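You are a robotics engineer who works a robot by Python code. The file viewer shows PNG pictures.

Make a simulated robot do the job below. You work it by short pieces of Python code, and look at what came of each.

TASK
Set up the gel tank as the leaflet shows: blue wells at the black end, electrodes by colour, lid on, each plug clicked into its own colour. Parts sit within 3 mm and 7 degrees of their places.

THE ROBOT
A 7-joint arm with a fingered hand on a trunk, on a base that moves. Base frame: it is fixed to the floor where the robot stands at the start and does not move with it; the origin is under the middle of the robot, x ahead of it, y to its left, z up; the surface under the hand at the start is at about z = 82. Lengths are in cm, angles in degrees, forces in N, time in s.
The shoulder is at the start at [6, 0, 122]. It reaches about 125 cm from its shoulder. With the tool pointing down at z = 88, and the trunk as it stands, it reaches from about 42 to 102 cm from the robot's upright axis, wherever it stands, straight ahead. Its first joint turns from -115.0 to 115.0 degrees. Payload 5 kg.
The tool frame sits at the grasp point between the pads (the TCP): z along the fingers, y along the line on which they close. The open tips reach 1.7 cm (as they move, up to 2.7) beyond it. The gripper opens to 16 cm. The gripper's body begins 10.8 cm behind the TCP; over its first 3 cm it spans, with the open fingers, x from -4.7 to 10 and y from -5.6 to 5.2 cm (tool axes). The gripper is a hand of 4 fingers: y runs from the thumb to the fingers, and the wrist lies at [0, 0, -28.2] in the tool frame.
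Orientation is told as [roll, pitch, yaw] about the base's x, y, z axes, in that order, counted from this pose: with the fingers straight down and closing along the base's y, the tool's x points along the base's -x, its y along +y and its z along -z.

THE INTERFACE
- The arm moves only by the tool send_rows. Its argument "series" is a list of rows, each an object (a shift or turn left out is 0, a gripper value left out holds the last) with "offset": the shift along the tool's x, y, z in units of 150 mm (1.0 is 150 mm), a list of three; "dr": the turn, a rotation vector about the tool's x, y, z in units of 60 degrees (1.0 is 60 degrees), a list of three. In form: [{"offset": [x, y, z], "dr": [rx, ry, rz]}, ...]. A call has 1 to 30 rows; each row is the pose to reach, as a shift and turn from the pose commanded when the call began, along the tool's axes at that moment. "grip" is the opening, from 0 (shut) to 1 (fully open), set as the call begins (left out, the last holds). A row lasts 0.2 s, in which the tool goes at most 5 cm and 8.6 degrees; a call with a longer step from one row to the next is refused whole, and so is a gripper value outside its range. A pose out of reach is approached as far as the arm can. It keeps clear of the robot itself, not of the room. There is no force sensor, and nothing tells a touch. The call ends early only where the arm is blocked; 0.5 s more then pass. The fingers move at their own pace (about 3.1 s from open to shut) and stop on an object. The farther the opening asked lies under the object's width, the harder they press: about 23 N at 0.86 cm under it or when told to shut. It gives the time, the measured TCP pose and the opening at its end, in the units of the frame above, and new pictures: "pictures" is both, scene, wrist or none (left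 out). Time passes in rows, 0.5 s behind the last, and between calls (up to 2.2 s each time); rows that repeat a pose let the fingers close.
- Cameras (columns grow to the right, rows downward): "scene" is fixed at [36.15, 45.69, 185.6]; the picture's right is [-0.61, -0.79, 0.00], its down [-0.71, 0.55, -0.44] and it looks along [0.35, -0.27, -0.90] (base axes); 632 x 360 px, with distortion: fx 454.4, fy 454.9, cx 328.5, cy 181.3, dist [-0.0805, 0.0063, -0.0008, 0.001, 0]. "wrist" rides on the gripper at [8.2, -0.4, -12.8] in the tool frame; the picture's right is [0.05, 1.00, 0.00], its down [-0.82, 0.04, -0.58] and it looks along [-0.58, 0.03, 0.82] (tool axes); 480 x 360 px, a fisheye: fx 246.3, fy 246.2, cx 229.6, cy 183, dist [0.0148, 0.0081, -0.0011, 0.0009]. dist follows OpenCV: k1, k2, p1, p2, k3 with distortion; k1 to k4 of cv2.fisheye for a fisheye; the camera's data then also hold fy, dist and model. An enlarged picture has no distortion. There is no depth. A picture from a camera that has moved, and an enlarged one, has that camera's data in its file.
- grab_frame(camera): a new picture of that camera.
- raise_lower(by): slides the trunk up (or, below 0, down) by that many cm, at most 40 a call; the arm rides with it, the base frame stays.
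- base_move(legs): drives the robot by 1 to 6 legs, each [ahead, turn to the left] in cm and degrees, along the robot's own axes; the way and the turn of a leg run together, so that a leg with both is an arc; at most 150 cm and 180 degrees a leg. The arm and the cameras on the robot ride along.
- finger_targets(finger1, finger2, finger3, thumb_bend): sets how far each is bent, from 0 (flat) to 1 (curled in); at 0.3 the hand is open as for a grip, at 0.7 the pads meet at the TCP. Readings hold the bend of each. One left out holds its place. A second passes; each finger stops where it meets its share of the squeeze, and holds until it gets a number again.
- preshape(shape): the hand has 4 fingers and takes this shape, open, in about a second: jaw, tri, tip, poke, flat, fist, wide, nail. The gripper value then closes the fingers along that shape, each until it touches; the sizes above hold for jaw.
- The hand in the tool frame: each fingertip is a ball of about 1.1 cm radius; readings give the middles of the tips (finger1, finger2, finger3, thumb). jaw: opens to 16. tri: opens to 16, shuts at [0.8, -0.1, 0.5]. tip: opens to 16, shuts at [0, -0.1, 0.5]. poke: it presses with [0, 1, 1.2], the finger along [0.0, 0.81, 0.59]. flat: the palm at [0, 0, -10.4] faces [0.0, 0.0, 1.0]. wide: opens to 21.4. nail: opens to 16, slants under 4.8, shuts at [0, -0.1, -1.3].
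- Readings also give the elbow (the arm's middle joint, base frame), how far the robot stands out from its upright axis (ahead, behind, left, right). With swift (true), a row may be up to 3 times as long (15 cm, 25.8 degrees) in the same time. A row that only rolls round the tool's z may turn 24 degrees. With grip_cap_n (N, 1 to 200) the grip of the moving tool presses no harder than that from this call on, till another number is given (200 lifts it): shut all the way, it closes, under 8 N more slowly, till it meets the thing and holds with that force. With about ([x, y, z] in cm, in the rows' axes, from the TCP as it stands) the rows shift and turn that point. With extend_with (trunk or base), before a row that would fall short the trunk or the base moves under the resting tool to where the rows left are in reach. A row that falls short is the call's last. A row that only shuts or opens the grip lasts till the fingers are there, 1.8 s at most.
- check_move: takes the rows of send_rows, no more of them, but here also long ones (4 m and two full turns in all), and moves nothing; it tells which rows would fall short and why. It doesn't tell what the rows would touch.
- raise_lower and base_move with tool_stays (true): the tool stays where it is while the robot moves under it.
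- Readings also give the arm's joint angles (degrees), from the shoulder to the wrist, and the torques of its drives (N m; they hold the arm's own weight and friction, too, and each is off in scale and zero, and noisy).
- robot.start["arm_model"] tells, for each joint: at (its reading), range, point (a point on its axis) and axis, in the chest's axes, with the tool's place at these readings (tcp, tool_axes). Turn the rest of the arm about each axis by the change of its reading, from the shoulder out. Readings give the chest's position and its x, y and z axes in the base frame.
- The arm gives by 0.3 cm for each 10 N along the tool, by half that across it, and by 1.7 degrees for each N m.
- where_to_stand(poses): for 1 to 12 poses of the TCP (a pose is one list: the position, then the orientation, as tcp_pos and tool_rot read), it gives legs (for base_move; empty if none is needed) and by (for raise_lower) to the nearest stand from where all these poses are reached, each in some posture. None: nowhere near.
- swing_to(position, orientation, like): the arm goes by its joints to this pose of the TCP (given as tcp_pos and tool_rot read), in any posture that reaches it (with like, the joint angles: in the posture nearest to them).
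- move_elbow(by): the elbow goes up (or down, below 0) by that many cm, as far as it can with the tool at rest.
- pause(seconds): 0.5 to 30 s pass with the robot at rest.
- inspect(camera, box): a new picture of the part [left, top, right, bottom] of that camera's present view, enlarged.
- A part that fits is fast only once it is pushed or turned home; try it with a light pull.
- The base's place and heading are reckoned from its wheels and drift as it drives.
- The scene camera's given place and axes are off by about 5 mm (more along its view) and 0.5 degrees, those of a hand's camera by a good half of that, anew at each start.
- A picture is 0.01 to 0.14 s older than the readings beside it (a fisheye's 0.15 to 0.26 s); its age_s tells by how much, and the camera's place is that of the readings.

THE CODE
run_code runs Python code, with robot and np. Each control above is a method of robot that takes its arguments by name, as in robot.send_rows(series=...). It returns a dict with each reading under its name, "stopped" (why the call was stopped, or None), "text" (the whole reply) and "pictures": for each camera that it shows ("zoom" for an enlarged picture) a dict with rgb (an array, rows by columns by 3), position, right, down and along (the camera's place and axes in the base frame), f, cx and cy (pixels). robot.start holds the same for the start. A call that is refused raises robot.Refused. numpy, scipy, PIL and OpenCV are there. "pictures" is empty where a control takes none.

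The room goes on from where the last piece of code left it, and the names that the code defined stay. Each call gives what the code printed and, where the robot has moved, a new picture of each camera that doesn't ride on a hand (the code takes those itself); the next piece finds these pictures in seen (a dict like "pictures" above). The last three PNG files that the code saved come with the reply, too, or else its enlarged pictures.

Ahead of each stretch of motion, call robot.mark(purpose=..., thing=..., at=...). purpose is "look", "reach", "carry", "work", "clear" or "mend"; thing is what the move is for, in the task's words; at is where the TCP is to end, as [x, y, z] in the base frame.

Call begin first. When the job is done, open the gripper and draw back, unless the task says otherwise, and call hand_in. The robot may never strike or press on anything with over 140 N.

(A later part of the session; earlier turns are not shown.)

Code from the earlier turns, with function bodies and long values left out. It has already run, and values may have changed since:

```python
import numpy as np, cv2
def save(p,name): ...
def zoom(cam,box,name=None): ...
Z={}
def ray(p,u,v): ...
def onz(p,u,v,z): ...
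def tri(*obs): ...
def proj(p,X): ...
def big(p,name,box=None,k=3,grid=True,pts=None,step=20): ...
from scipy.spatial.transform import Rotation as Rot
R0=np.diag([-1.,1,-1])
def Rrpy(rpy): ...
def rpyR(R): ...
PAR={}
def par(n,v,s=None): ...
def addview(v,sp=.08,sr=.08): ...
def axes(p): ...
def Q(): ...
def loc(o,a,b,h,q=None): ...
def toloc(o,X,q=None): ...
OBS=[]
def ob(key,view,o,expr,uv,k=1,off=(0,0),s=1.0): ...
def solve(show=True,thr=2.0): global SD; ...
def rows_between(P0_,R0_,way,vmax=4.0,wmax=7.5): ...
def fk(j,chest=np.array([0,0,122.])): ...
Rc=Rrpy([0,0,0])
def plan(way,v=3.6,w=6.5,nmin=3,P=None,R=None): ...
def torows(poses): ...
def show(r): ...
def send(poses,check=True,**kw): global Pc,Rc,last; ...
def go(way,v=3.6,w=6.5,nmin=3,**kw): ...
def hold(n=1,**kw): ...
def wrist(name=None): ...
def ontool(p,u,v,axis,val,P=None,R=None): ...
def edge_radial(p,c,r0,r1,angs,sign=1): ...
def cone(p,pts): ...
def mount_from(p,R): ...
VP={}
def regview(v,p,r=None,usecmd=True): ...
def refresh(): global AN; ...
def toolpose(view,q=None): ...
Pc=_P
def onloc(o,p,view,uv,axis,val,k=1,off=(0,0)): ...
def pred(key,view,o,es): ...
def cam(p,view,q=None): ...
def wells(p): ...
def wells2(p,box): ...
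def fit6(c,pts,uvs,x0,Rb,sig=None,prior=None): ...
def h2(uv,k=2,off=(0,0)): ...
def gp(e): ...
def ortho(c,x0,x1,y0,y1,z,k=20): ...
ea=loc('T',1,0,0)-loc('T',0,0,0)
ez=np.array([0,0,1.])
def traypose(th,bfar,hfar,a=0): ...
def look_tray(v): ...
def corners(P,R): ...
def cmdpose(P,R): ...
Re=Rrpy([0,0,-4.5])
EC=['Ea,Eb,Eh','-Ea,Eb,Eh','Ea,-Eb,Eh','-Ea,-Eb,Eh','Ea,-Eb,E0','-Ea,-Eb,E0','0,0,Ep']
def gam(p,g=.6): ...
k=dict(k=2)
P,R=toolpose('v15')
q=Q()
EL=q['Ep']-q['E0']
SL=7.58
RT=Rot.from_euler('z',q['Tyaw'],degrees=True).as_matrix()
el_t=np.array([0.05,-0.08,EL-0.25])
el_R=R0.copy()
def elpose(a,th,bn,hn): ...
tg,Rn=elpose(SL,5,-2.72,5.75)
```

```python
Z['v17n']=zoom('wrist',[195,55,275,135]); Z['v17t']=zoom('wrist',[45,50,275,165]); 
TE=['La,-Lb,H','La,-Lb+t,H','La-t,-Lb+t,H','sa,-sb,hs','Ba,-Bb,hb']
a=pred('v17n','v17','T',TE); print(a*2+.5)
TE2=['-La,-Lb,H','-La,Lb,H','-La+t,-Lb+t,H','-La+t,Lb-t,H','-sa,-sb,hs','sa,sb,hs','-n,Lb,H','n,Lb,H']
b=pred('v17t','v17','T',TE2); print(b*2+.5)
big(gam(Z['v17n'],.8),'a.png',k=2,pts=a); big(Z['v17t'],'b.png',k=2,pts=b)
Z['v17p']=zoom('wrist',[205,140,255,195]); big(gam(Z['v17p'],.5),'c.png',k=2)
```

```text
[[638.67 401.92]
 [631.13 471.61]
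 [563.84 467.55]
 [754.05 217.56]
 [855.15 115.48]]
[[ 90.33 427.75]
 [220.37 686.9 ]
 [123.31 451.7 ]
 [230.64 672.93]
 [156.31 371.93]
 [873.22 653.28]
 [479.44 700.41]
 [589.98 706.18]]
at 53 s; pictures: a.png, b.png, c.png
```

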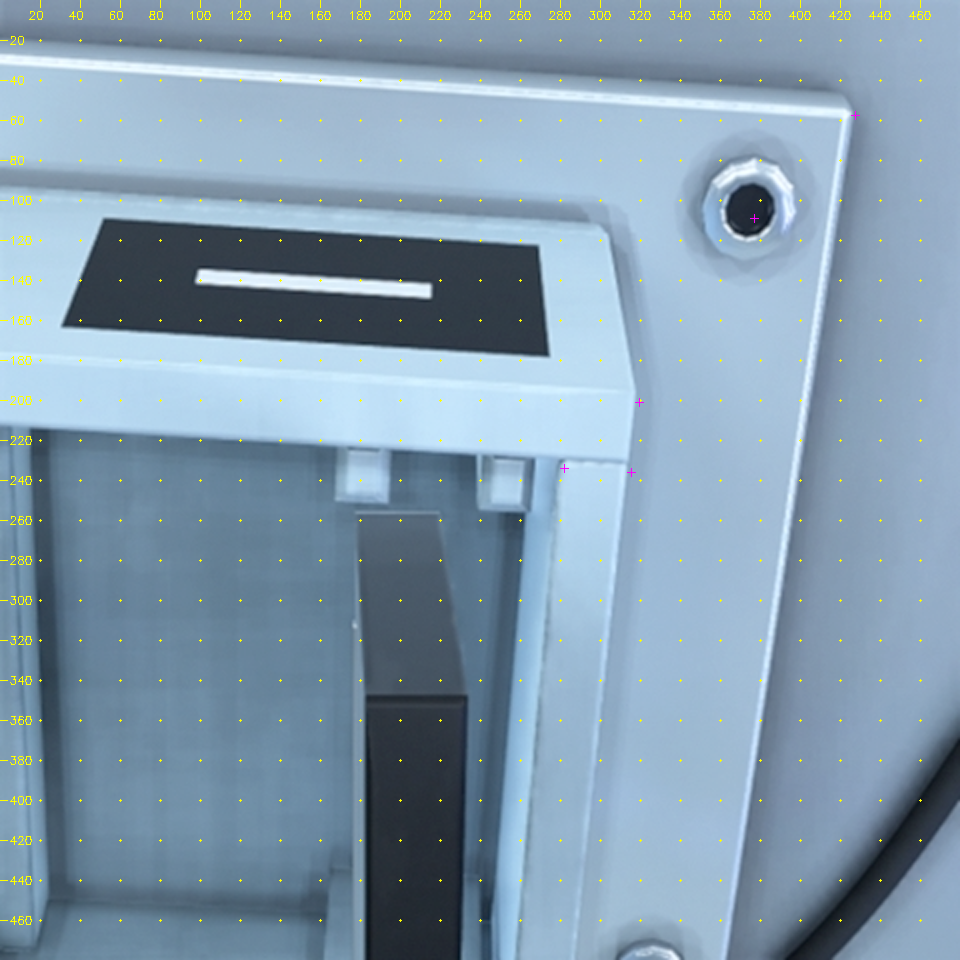

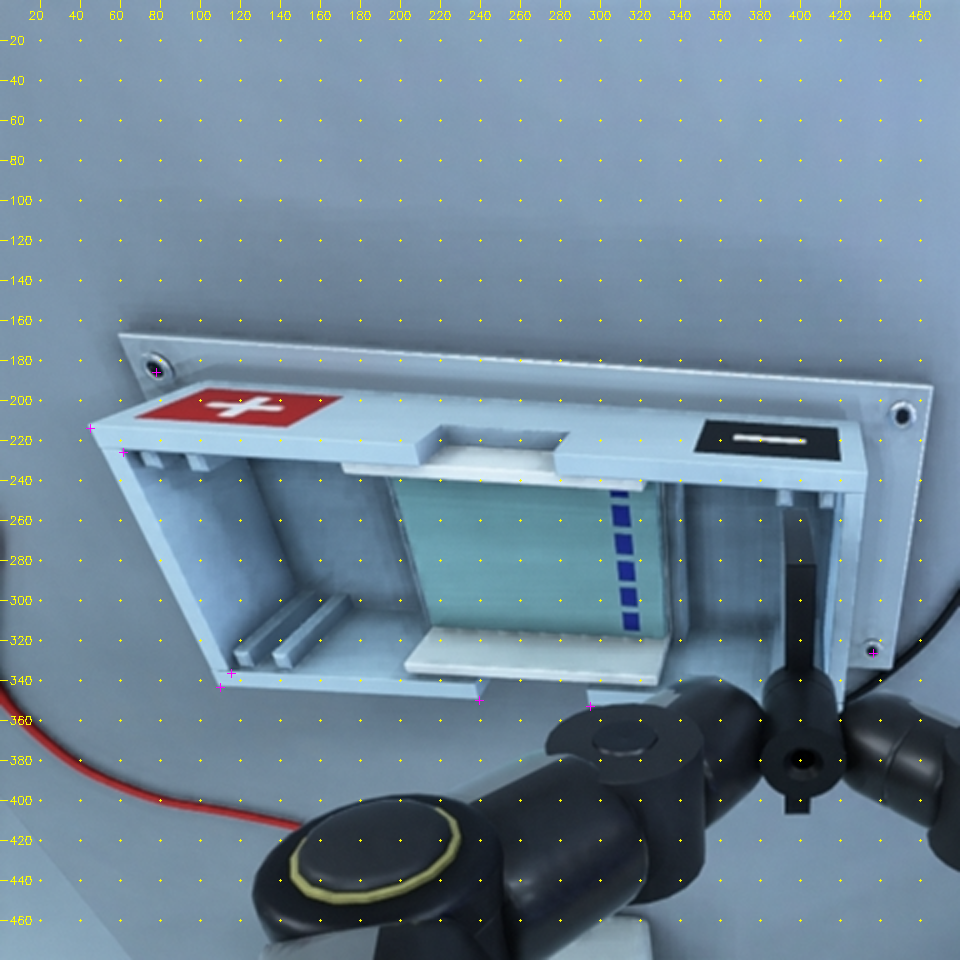

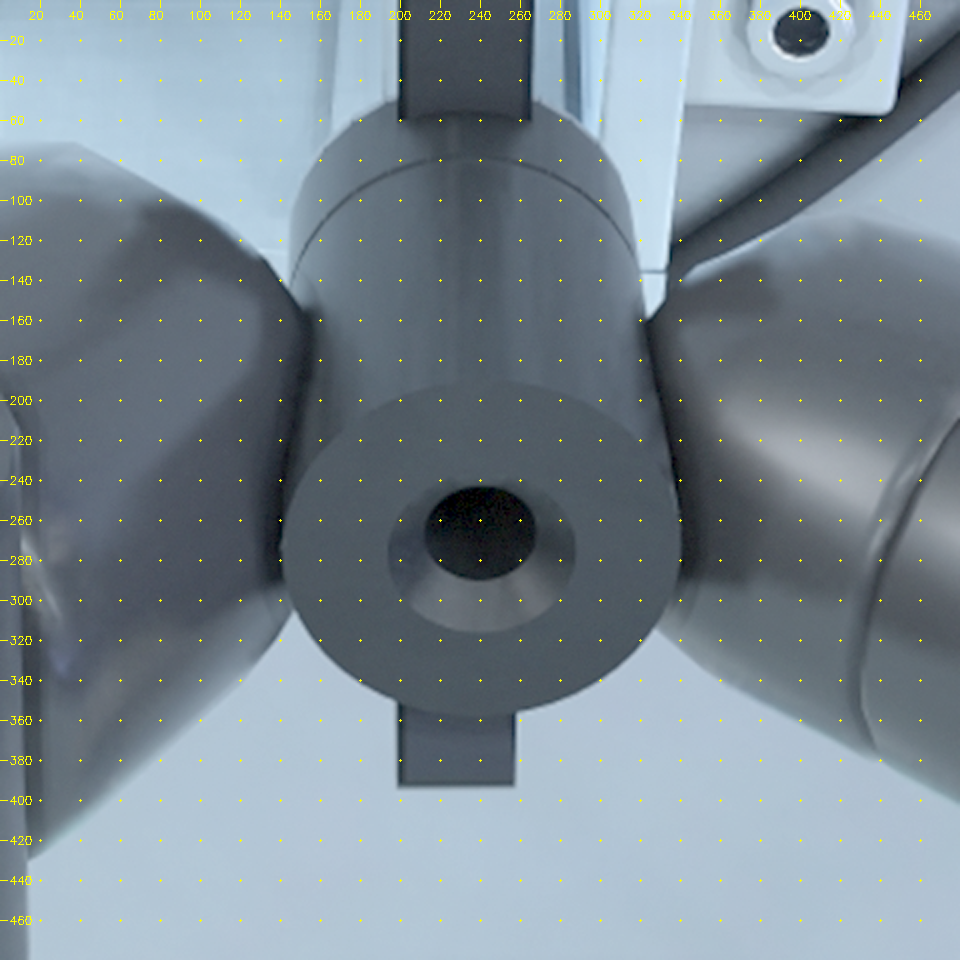

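```python
k=dict(k=2)
for e,uv in zip(TE,[(635,391),(627,463),(561,460),(750,210),(854,109)]): ob('v17n','v17','T',e,uv,s=1.3,**k)
for e,uv in zip(TE2,[(90,424),(219,684),(122,449),(229,670),(156,368),(872,650),(478,698),(588,703)]): ob('v17t','v17','T',e,uv,**k)
ob('v17p','v17','T','sa,sb,hs',(801,64),s=2,**k); ob('v17p','v17','T','La,Lb-t,H',(668,272),s=2,**k)
solve(False,thr=3); q=Q(); EL=q['Ep']-q['E0']; PH=q['Eh']-q['E0']
def conv(src,uv,dst,k=2):
    u,v=h2(uv,k); a,b=Z[src],Z[dst]
    return [(u-a['cx'])/a['f']*b['f']+b['cx'],(v-a['cy'])/a['f']*b['f']+b['cy']]
def ep(e): a,b,h=eval(e,{},q); return [b,a,h-q['E0']]
def fit_el(view,key,uvs,es=EC):
    global el_t,el_R
    P,R=toolpose(view)
    t,Rr,rv=fit6(cam(Z[key],view),[ep(e) for e in es],uvs,np.r_[P+R@el_t,0,0,0],R@el_R,[.6]*len(es),prior=np.array([.5,.5,.5,5,5,5]))
    el_t=R.T@(t-P); el_R=R.T@Rr
    print('in tool',el_t,np.degrees(Rot.from_matrix(el_R@R0.T).as_rotvec()),'post top',el_t+el_R@[0,0,EL]); elc(P,R)
def elc(P,R):
    for e in ['0,-Eb,E0','0,Eb,E0','0,0,Ep']: print('  ',e,toloc('T',P+R@(el_t+el_R@ep(e))))
uvs=[conv('v17p',(515,786),'v17k'),conv('v17p',(397,786),'v17k'),conv('v17n',(468,696),'v17k'),conv('v17n',(365,694),'v17k'),conv('v17n',(439,514),'v17k'),conv('v17n',(356,512),'v17k'),conv('v17p',(481,546),'v17k')]
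fit_el('v17','v17k',uvs)
for uv in [(389,503),(478,509),(336,500),(530,512)]: print(onloc('T',Z['v17n'],'v17',uv,2,4.7,2))
```

```text
rms 0.64
   v17p T sa,sb,hs [ 0.53 -7.76]
fit rms 0.34 sd [0.01 0.01 0.02 0.12 0.12 0.11]
in tool [ 0.19 -0.19  5.98] [ 2.06 -0.34 -2.28] post top [ 0.23  0.03 -0.39]
   0,-Eb,E0 [ 7.32 -2.82  5.96]
   0,Eb,E0 [7.57 3.04 6.5 ]
   0,0,Ep [ 7.7  -0.48 12.58]
[ 7.25 -2.44  4.7 ]
[ 7.93 -2.44  4.7 ]
[ 6.85 -2.44  4.7 ]
[ 8.32 -2.44  4.7 ]
at 53 s; pictures: none, as the robot has not moved
```

```python
OBS[:]=[o_ for o_ in OBS if not(o_[0]=='v17p' and o_[6]=='sa,sb,hs')]
solve(False,thr=3); q=Q(); fit_el('v17','v17k',uvs)
RT=Rot.from_euler('z',q['Tyaw'],degrees=True).as_matrix(); SL=7.59
P,R=toolpose('v17'); dP=P-Pc; dR=R@Rc.T; print(dP,np.degrees(Rot.from_matrix(dR).as_rotvec()))
dP=dP*.5; dR=np.eye(3)
r=go([cmdpose(*elpose(SL,5,-2.75,5.2))],v=.4,w=1.2)
last=robot.pause(seconds=0.5)
def look_el(v,black=True):
    Z[v+'n']=zoom('wrist',[190,55,275,140]); regview(v,Z[v+'n']); Z[v+'k']=zoom('wrist',[170,85,290,205]); Z[v+'p']=zoom('wrist',[205,140,255,195])
    P,R=toolpose(v)
    es=TE if black else ['-La,-Lb,H','-La,-Lb+t,H','-La+t,-Lb+t,H','-sa,-sb,hs','-Ba,-Bb,hb']
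    a=pred(v+'n',v,'T',es); E=np.array([P+R@(el_t+el_R@ep(e)) for e in EC])
    b=proj(cam(Z[v+'n'],v),E); c=proj(cam(Z[v+'p'],v),E); print(a*2+.5,b[2:6]*2+.5,c[[0,1,6]]*2+.5)
    big(gam(Z[v+'n'],.8),'a.png',k=2,pts=np.r_[a,b]); big(gam(Z[v+'p'],.5),'b.png',k=2,pts=c); elc(P,R)
look_el('v18')
```

```text
rms 0.52
fit rms 0.29 sd [0.01 0.01 0.02 0.12 0.12 0.11]
in tool [ 0.19 -0.19  5.97] [ 2.05 -0.36 -2.28] post top [ 0.24  0.03 -0.4 ]
   0,-Eb,E0 [ 7.32 -2.82  5.97]
   0,Eb,E0 [7.57 3.04 6.51]
   0,0,Ep [ 7.69 -0.48 12.58]
[ 0.06 -0.02  0.06] [-0.21  0.1   0.17]
t 54.7 stopped None tcp [67.33, 5.27, 93.39] rot [2.2, -4.6, -6.8] w 1.1
  cmd [67.29  5.3  93.37] [ 2.24 -4.6  -6.76] tips [[3.05, 10.58, 0.04], [0.03, 1.62, 0.63], [-3.0, 9.92, 0.28], [-0.05, -1.77, 0.42]] bend [0.16, 0.67, 0.23, 0.67]
  j [10.1, 37.6, 17.9, 114.7, -22.4, 25.8, -59.6] tq [0.82, -40.01, 5.91, -9.34, 0.0, -0.52, -0.19] chest [-0.11, 0.03, 121.89]
[[627.06 381.72]
 [622.78 450.24]
 [556.76 449.81]
 [722.2  196.66]
 [815.76  92.99]] [[496.13 658.2 ]
 [398.27 657.93]
 [469.57 486.07]
 [389.45 485.64]] [[515.4  785.21]
 [396.57 786.24]
 [481.77 546.1 ]]
   0,-Eb,E0 [ 7.54 -2.75  5.22]
   0,Eb,E0 [7.54 3.12 5.73]
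   0,0,Ep [ 7.55 -0.36 11.83]
at 55 s; pictures: scene, a.png, b.png
```

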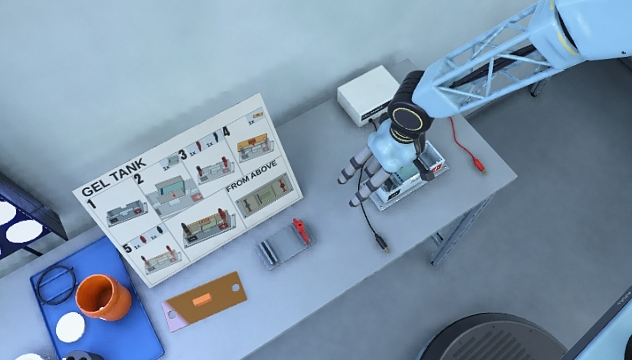

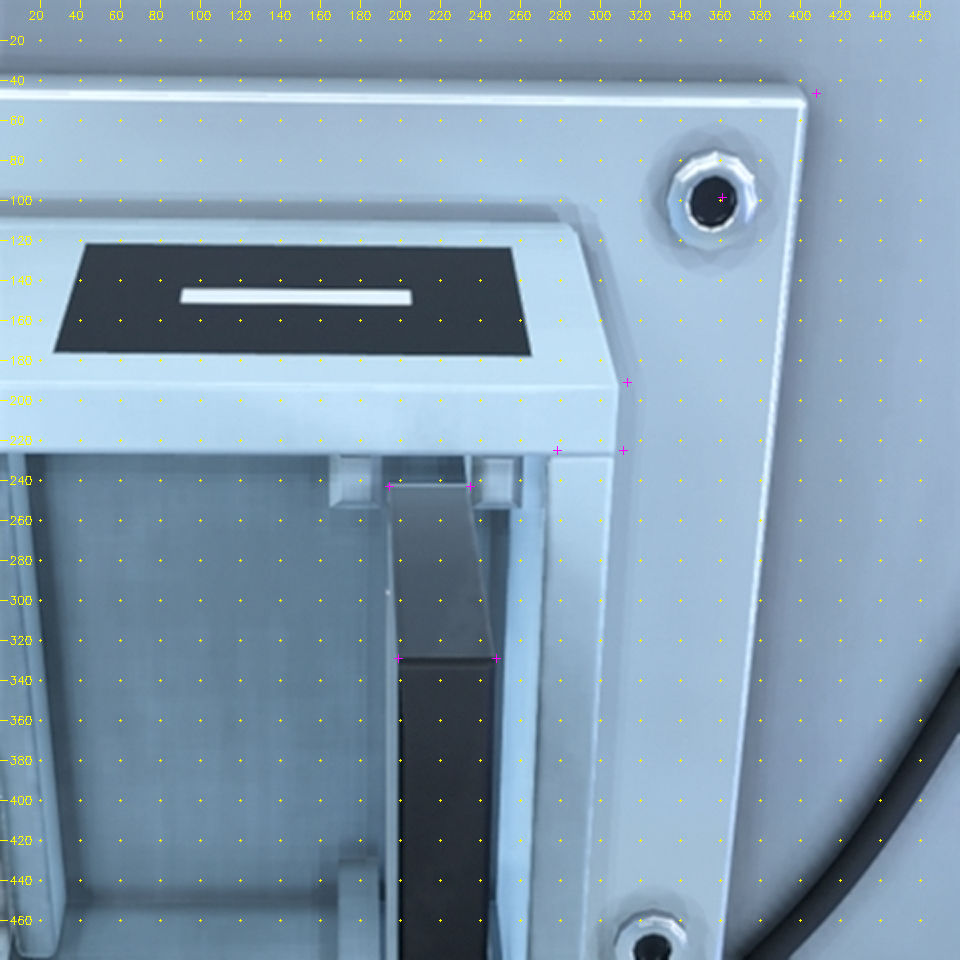

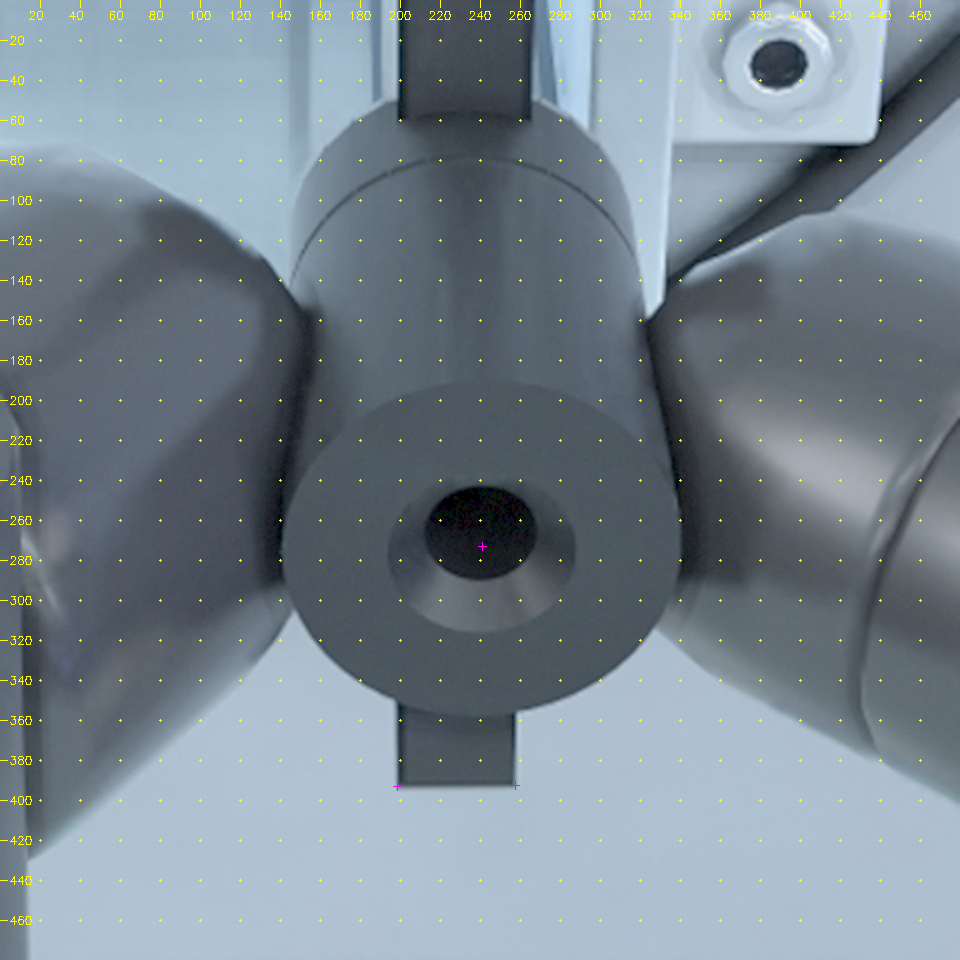

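```python
k=dict(k=2)
for e,uv in zip(TE,[(618,387),(614,456),(548,455),(712,202),(807,99)]): ob('v18n','v18','T',e,uv,s=1.3,**k)
ob('v18p','v18','T','sa,sb,hs',(779,64),s=2,**k)
solve(False,thr=3); q=Q(); P,R=toolpose('v18'); elc(P,R); dP=P-Pc; dR=R@Rc.T; print(dP)
ps=[elpose(SL,5,b,h) for b,h in [(-2.76,5.05),(-2.77,4.9),(-2.82,4.8),(-2.92,4.77),(-3.02,4.77),(-3.07,4.77)]]
r=send([cmdpose(*p) for p in ps])
last=robot.pause(seconds=0.5); print(last['joint torques'])
look_el('v19')
```

```text
rms 0.52
   0,-Eb,E0 [ 7.59 -2.79  5.22]
   0,Eb,E0 [7.59 3.08 5.72]
   0,0,Ep [ 7.6  -0.4  11.82]
[ 0.01 -0.    0.05]
t 56.7 stopped None tcp [67.0, 5.36, 93.0] rot [2.2, -4.5, -6.7] w 1.1
  cmd [67.    5.32 92.93] [ 2.28 -4.7  -6.78] tips [[3.05, 10.58, 0.04], [0.03, 1.62, 0.63], [-3.0, 9.92, 0.28], [-0.05, -1.77, 0.42]] bend [0.16, 0.67, 0.23, 0.67]
  j [9.8, 37.9, 17.6, 115.1, -22.6, 25.1, -59.3] tq [-0.02, -40.71, 5.31, -9.16, -0.03, -0.49, -0.13] chest [-0.11, 0.04, 121.89]
[0.47, -40.0, 5.97, -9.13, 0.06, -0.4, -0.1]
[[612.35 445.3 ]
 [608.3  513.44]
 [541.52 513.11]
 [709.86 248.37]
 [804.14 144.44]] [[494.31 657.89]
 [396.45 657.62]
 [467.95 485.76]
 [387.83 485.33]] [[513.09 784.77]
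 [394.26 785.81]
 [479.08 545.63]]
   0,-Eb,E0 [ 7.66 -3.04  4.72]
   0,Eb,E0 [7.66 2.82 5.23]
   0,0,Ep [ 7.66 -0.65 11.33]
at 57 s; pictures: scene, a.png, b.png
```

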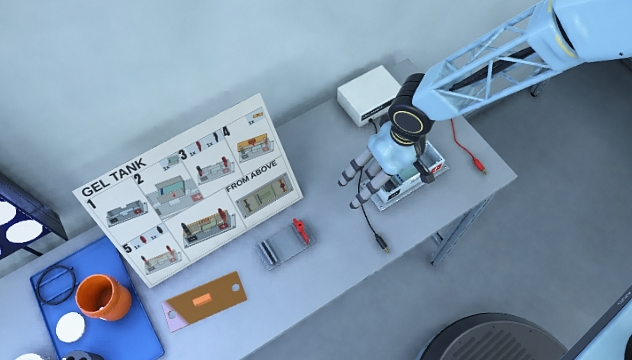

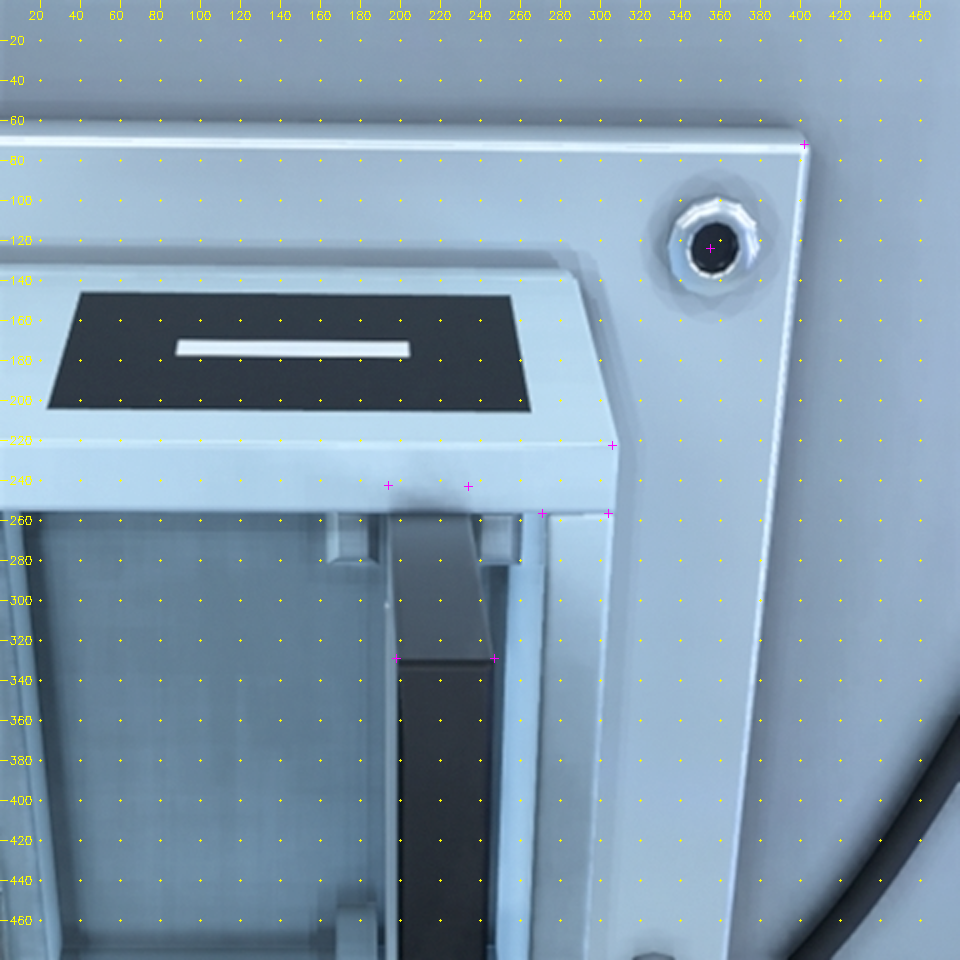

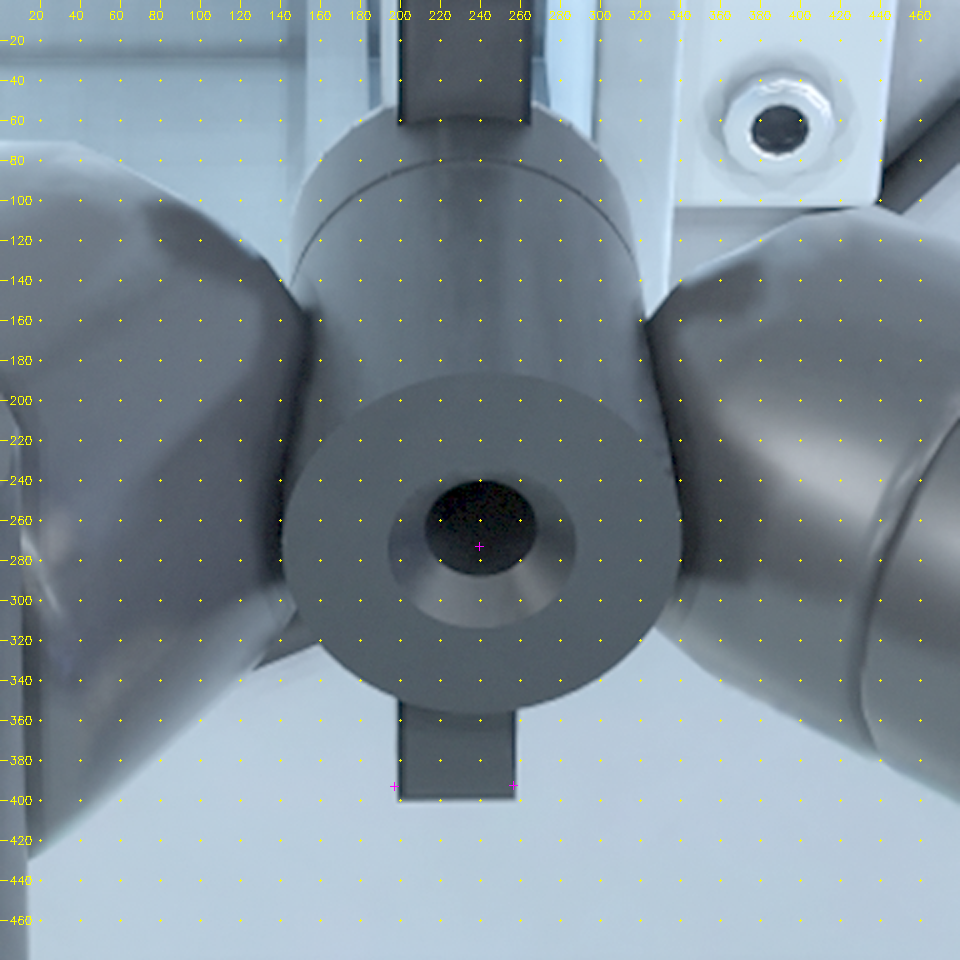

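```python
k=dict(k=2)
for e,uv in zip(TE,[(619,445),(615,515),(548,514),(714,248),(809,147)]): ob('v19n','v19','T',e,uv,s=1.3,**k)
ob('v19p','v19','T','sa,sb,hs',(780,130),s=2,**k)
solve(False,thr=3); q=Q()
uvs=[conv('v19p',(515,799),'v19k'),conv('v19p',(397,800),'v19k'),conv('v19n',(495,660),'v19k'),conv('v19n',(397,660),'v19k'),conv('v19p',(482,540),'v19k')]
fit_el('v19','v19k',uvs,[EC[i] for i in (0,1,2,3,6)])
P,R=toolpose('v19'); dP=P-Pc; dR=R@Rc.T; print(dP)
Rw=R@el_R; th0=np.degrees(np.arcsin((Rw[:,0])[2])); b0=toloc('T',P+R@(el_t+el_R@ep('0,-Eb,E0')))[1]; print(th0,b0)
ps=[elpose(SL,th,b,h) for th,b,h in [(th0,b0+.01,4.6),(th0,b0+.02,4.42),(th0-.3,b0+.03,4.25),(th0-1.2,-2.93,4.1),(3.4,-2.93,3.95),(2,-2.93,3.8),(1,-2.93,3.6)]]
r=send([cmdpose(*p) for p in ps])
last=robot.pause(seconds=0.5); print(last['joint torques'])
look_el('v20')
```

```text
rms 0.51
fit rms 0.15 sd [0.03 0.02 0.03 0.26 0.21 0.11]
in tool [ 0.06 -0.19  5.97] [ 2.1  -1.82 -2.33] post top [ 0.26  0.04 -0.4 ]
   0,-Eb,E0 [ 7.61 -2.9   4.65]
   0,Eb,E0 [7.62 2.95 5.31]
   0,0,Ep [ 7.62 -0.68 11.31]
[ 0.05  0.03 -0.  ]
6.372750755018759 -2.8983462207833544
t 59.0 stopped None tcp [67.56, 5.27, 91.66] rot [2.2, 0.5, -6.7] w 1.1
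  cmd [67.54  5.24 91.61] [ 2.13  0.67 -6.8 ] tips [[3.05, 10.58, 0.04], [0.03, 1.62, 0.63], [-3.0, 9.92, 0.28], [-0.05, -1.77, 0.42]] bend [0.16, 0.67, 0.23, 0.67]
  j [11.6, 41.3, 19.7, 110.7, -20.8, 31.5, -61.8] tq [0.17, -41.9, 6.22, -8.95, 0.01, -0.29, -0.18] chest [-0.13, 0.05, 121.89]
[0.29, -41.69, 6.25, -9.31, 0.15, -0.21, -0.22]
[[636.96 470.61]
 [632.77 543.98]
 [562.26 543.67]
 [729.54 309.07]
 [825.62 204.09]] [[494.85 659.86]
 [397.59 659.68]
 [467.64 502.08]
 [388.17 501.75]] [[515.83 798.59]
 [396.78 799.79]
 [482.3  539.81]]
   0,-Eb,E0 [ 7.59 -2.85  3.56]
   0,Eb,E0 [7.6  3.03 3.7 ]
   0,0,Ep [ 7.59 -0.07 10.  ]
at 59 s; pictures: scene, a.png, b.png
```

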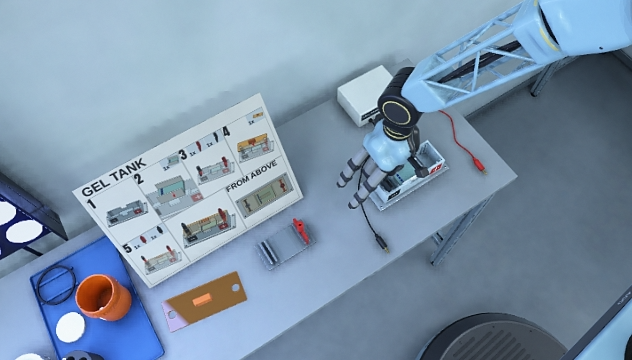

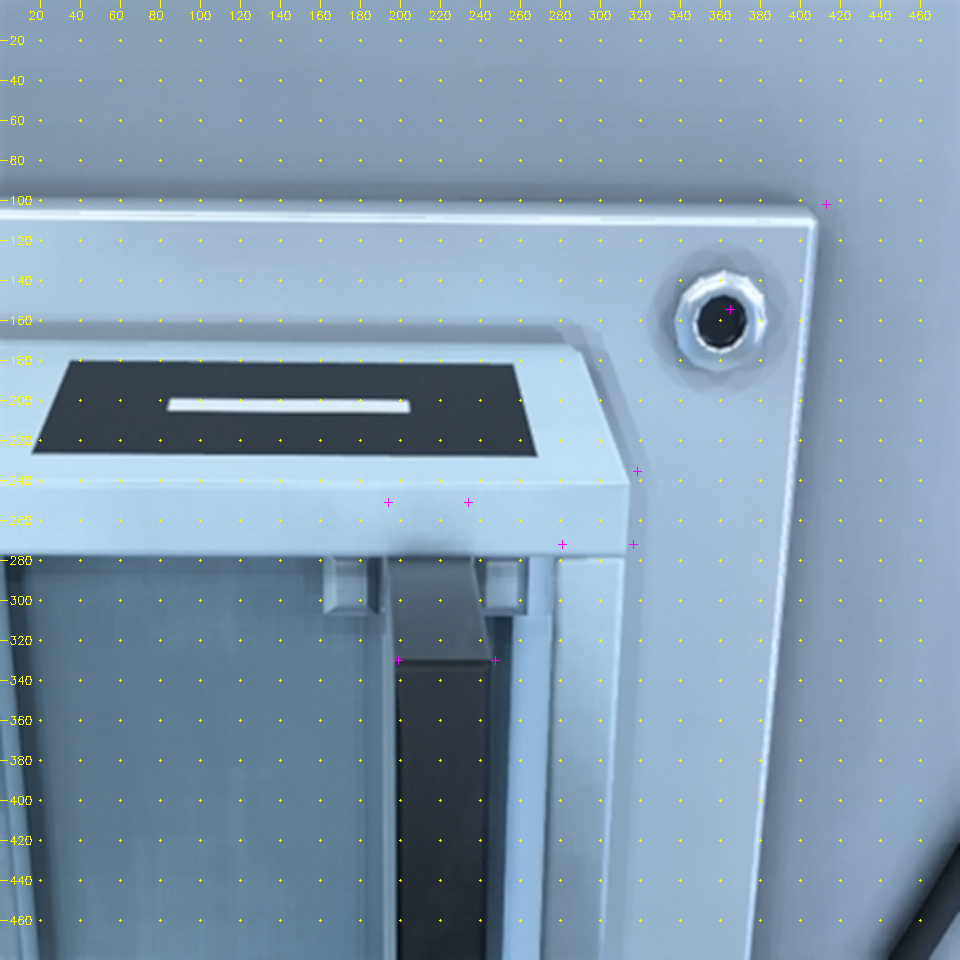

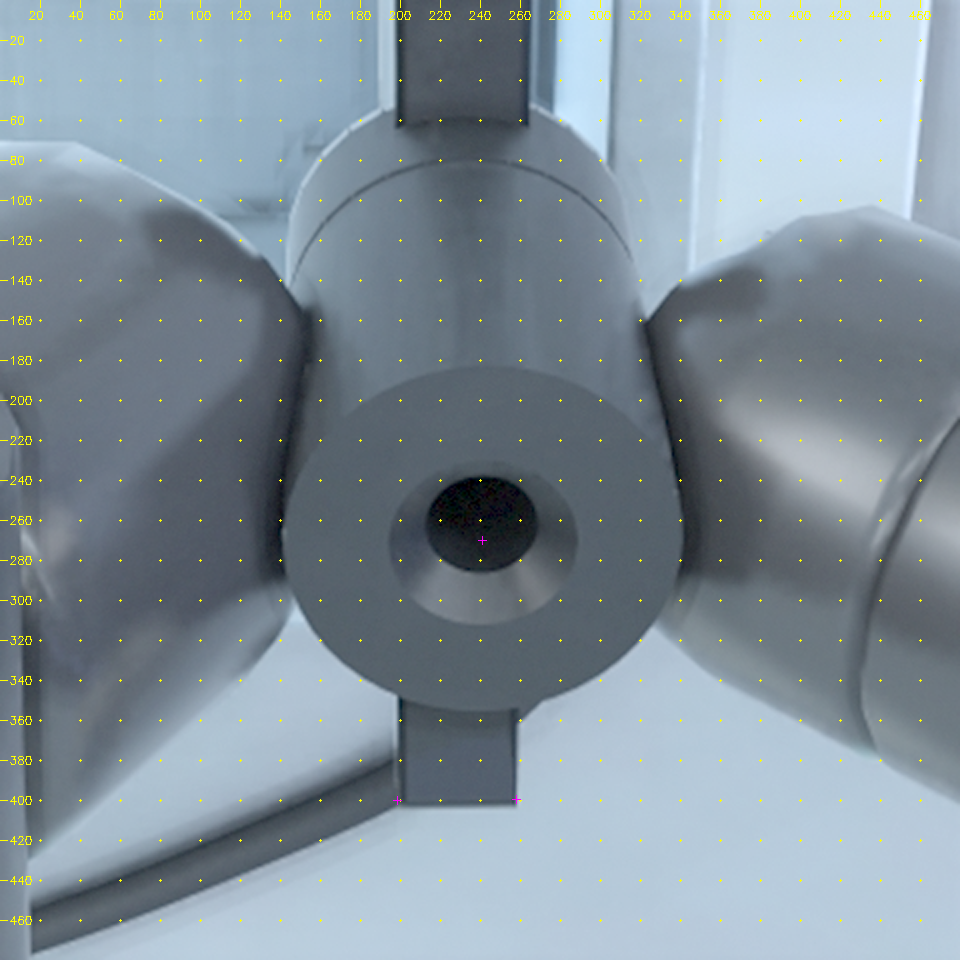

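```python
k=dict(k=2)
for e,uv in zip(TE,[(629,482),(625,557),(554,556),(721,321),(819,217)]): ob('v20n','v20','T',e,uv,s=1.3,**k)
solve(False,thr=3); q=Q(); P,R=toolpose('v20'); elc(P,R); dP=P-Pc; dR=R@Rc.T; print(dP)
print('floor',onloc('T',Z['v13r'],'v13',(450,524),0,-q['La']+q['t'],2),onloc('T',Z['v11r'],'v11',(450,380),0,-q['La']+q['t'],2),onloc('T',Z['v13r'],'v13',(700,428),0,-6.85,2))
ps=[elpose(SL,th,-2.94,h) for th,h in [(.3,3.3),(0,2.8),(0,2.2),(0,1.7),(0,1.35),(0,1.15),(0,1.05)]]
r=send([cmdpose(*p) for p in ps])
last=robot.pause(seconds=0.5); print(last['joint torques'])
look_el('v21')
```

```text
rms 0.51
   0,-Eb,E0 [ 7.63 -2.93  3.56]
   0,Eb,E0 [7.64 2.95 3.7 ]
   0,0,Ep [ 7.63 -0.14 10.  ]
[ 0.02  0.07 -0.03]
floor [-8.48 -0.06  0.99] [-8.48 -0.47  1.05] [-6.85  2.75  0.96]
t 61.1 stopped None tcp [67.76, 5.16, 89.04] rot [2.0, 1.9, -6.6] w 1.1
  cmd [67.67  5.19 89.03] [ 2.02  2.04 -6.87] tips [[3.05, 10.58, 0.04], [0.03, 1.62, 0.63], [-3.0, 9.92, 0.28], [-0.05, -1.77, 0.42]] bend [0.16, 0.67, 0.23, 0.67]
  j [11.3, 44.3, 19.1, 109.2, -21.2, 31.4, -62.0] tq [1.32, -43.06, 6.18, -8.37, 0.06, 0.15, -0.24] chest [-0.12, 0.04, 121.89]
[1.03, -43.34, 6.15, -8.74, 0.09, 0.26, -0.18]
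[[694.1  571.97]
 [688.46 654.13]
 [608.26 653.87]
 [784.38 388.6 ]
 [891.29 273.69]] [[493.04 660.77]
 [395.77 660.6 ]
 [466.06 502.85]
 [386.57 502.52]] [[513.7  799.87]
 [394.63 801.09]
 [479.7  541.3 ]]
   0,-Eb,E0 [ 7.48 -2.93  1.1 ]
   0,Eb,E0 [7.49 2.96 1.09]
   0,0,Ep [7.48 0.02 7.46]
at 62 s; pictures: scene, a.png, b.png
```

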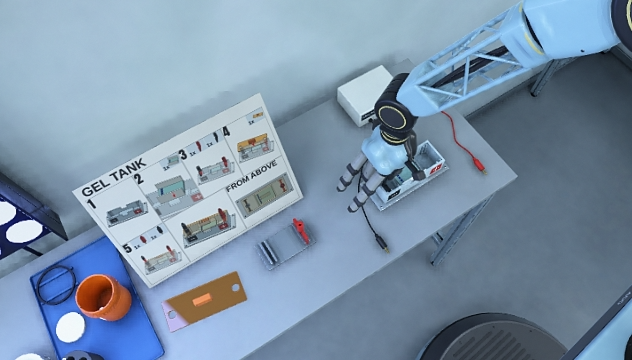

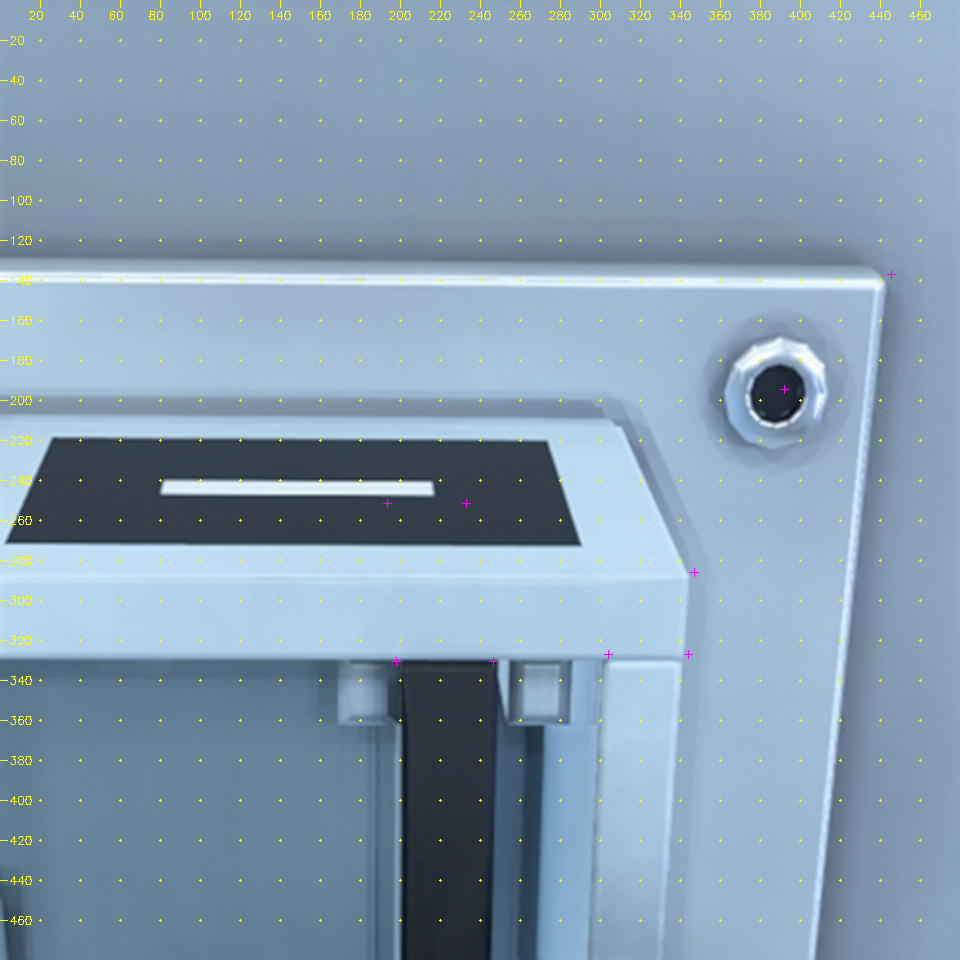

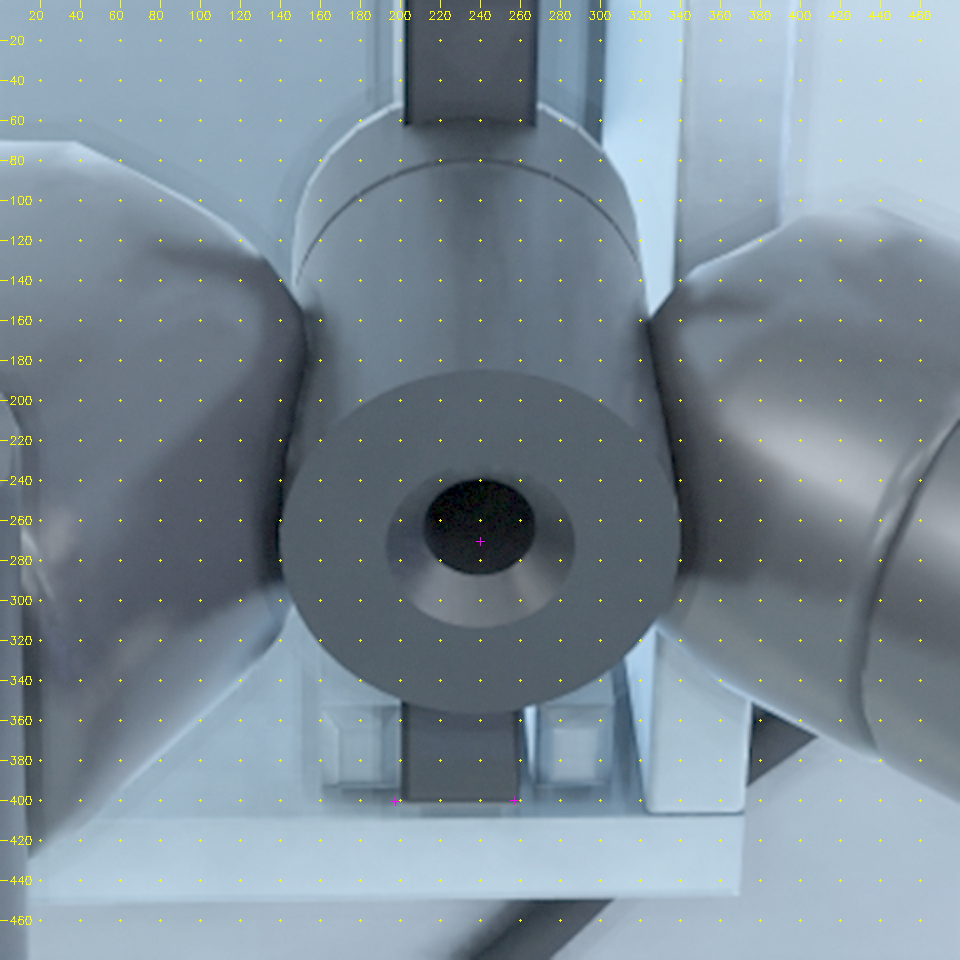

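```python
robot.mark(purpose='work',thing='black electrode',at=(Pc-ez*.3).tolist())
r=send([(Pc+ea*.04-ez*z,Rc) for z in (.12,.24,.32)])
Z['v22p']=zoom('wrist',[205,140,255,195]); big(gam(Z['v22p'],.5),'b.png',k=2)
```

```text
t 62.7 stopped None tcp [67.67, 5.23, 88.97] rot [2.2, 1.9, -6.6] w 1.18
  cmd [67.68  5.23 88.71] [ 2.02  2.04 -6.87] tips [[3.05, 10.58, 0.04], [-0.02, 1.48, 0.51], [-3.0, 9.92, 0.28], [0.06, -1.71, 0.4]] bend [0.16, 0.68, 0.23, 0.67]
  j [11.2, 44.6, 19.1, 109.1, -21.2, 31.2, -62.0] tq [1.6, -39.69, 5.69, -7.63, -0.04, -0.12, -0.17] chest [-0.15, 0.04, 121.9]
at 63 s; pictures: scene, b.png
```

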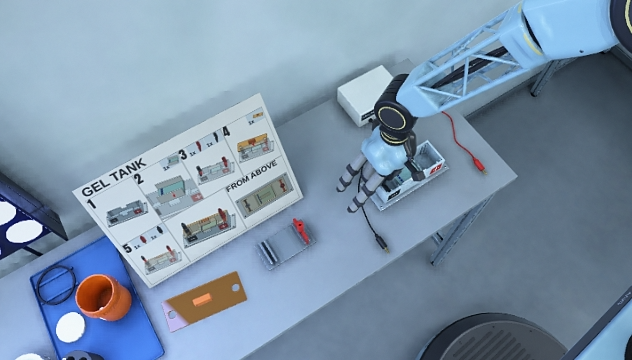

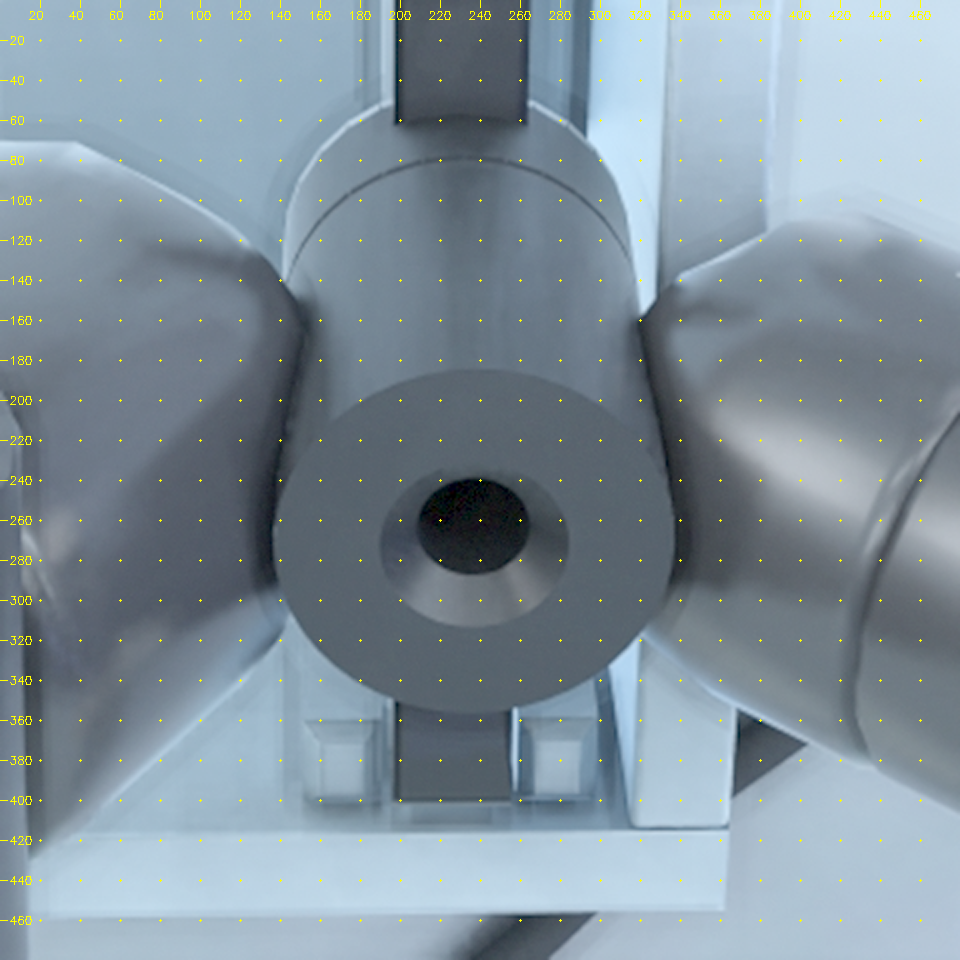

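```python
robot.mark(purpose='clear',thing='black electrode',at=(Pc+ez*3).tolist())
r=send([(Pc+ez*z,Rc) for z in (.1,.2,.25)],grip=3.2/16,grip_cap_n=200)
Z['v23p']=zoom('wrist',[185,110,275,200]); regview('v23',Z['v23p'],usecmd=False); big(gam(Z['v23p'],.5),'c.png',k=2)
q=Q(); hov=loc('R',0.1,-0.05,q['Ep']+2.3)
robot.mark(purpose='reach',thing='red electrode',at=loc('R',0.1,0,q['Ep']-.25).tolist())
r=go([(Pc+[0,0,2.8],Rc),(Pc+[.6,5,4.6],Rrpy([1,1,-5.5])),(hov+[-.4,-3,1.6],Re),(hov,Re)],v=3.0)
last=robot.pause(seconds=0.5)
Z['v24k']=zoom('wrist',[185,80,275,175]); regview('v24',Z['v24k'],usecmd=False)
a=pred('v24k','v24','R',EC); print(a*2+.5); big(Z['v24k'],'a.png',k=2,pts=a)
```

```text
t 63.8 stopped None tcp [67.67, 5.19, 88.96] rot [2.1, 1.9, -6.6] w 2.98
  cmd [67.68  5.23 88.96] [ 2.02  2.04 -6.87] tips [[3.02, 11.05, -0.28], [-0.07, 2.48, 0.65], [-3.0, 10.82, -0.2], [0.05, -2.56, 0.3]] bend [0.13, 0.63, 0.15, 0.63]
  j [11.1, 44.5, 19.0, 109.1, -21.2, 31.3, -61.9] tq [-0.41, -43.91, 6.47, -8.93, 0.2, -0.06, -0.15] chest [-0.12, 0.04, 121.89]
t 66.3 stopped None tcp [70.18, 28.07, 91.2] rot [0.0, 0.1, -4.5] w 3.24
  cmd [70.22 28.13 91.2 ] [ 0.   0.  -4.5] tips [[3.09, 12.44, -1.5], [-0.02, 2.73, 0.73], [-3.04, 12.45, -1.56], [0.0, -2.86, 0.38]] bend [0.01, 0.62, 0.02, 0.62]
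  j [-10.5, 47.5, 18.3, 96.9, -21.4, 39.3, -45.6] tq [0.6, -48.17, 6.66, -10.55, 0.11, -0.27, -0.13] chest [-0.11, 0.04, 121.89]
[[479.91 927.1 ]
 [412.4  924.06]
 [522.99 256.95]
 [442.2  252.58]
 [515.4  122.65]
 [447.52 118.86]
 [461.27 760.73]]
at 67 s; pictures: scene, c.png, a.png
```

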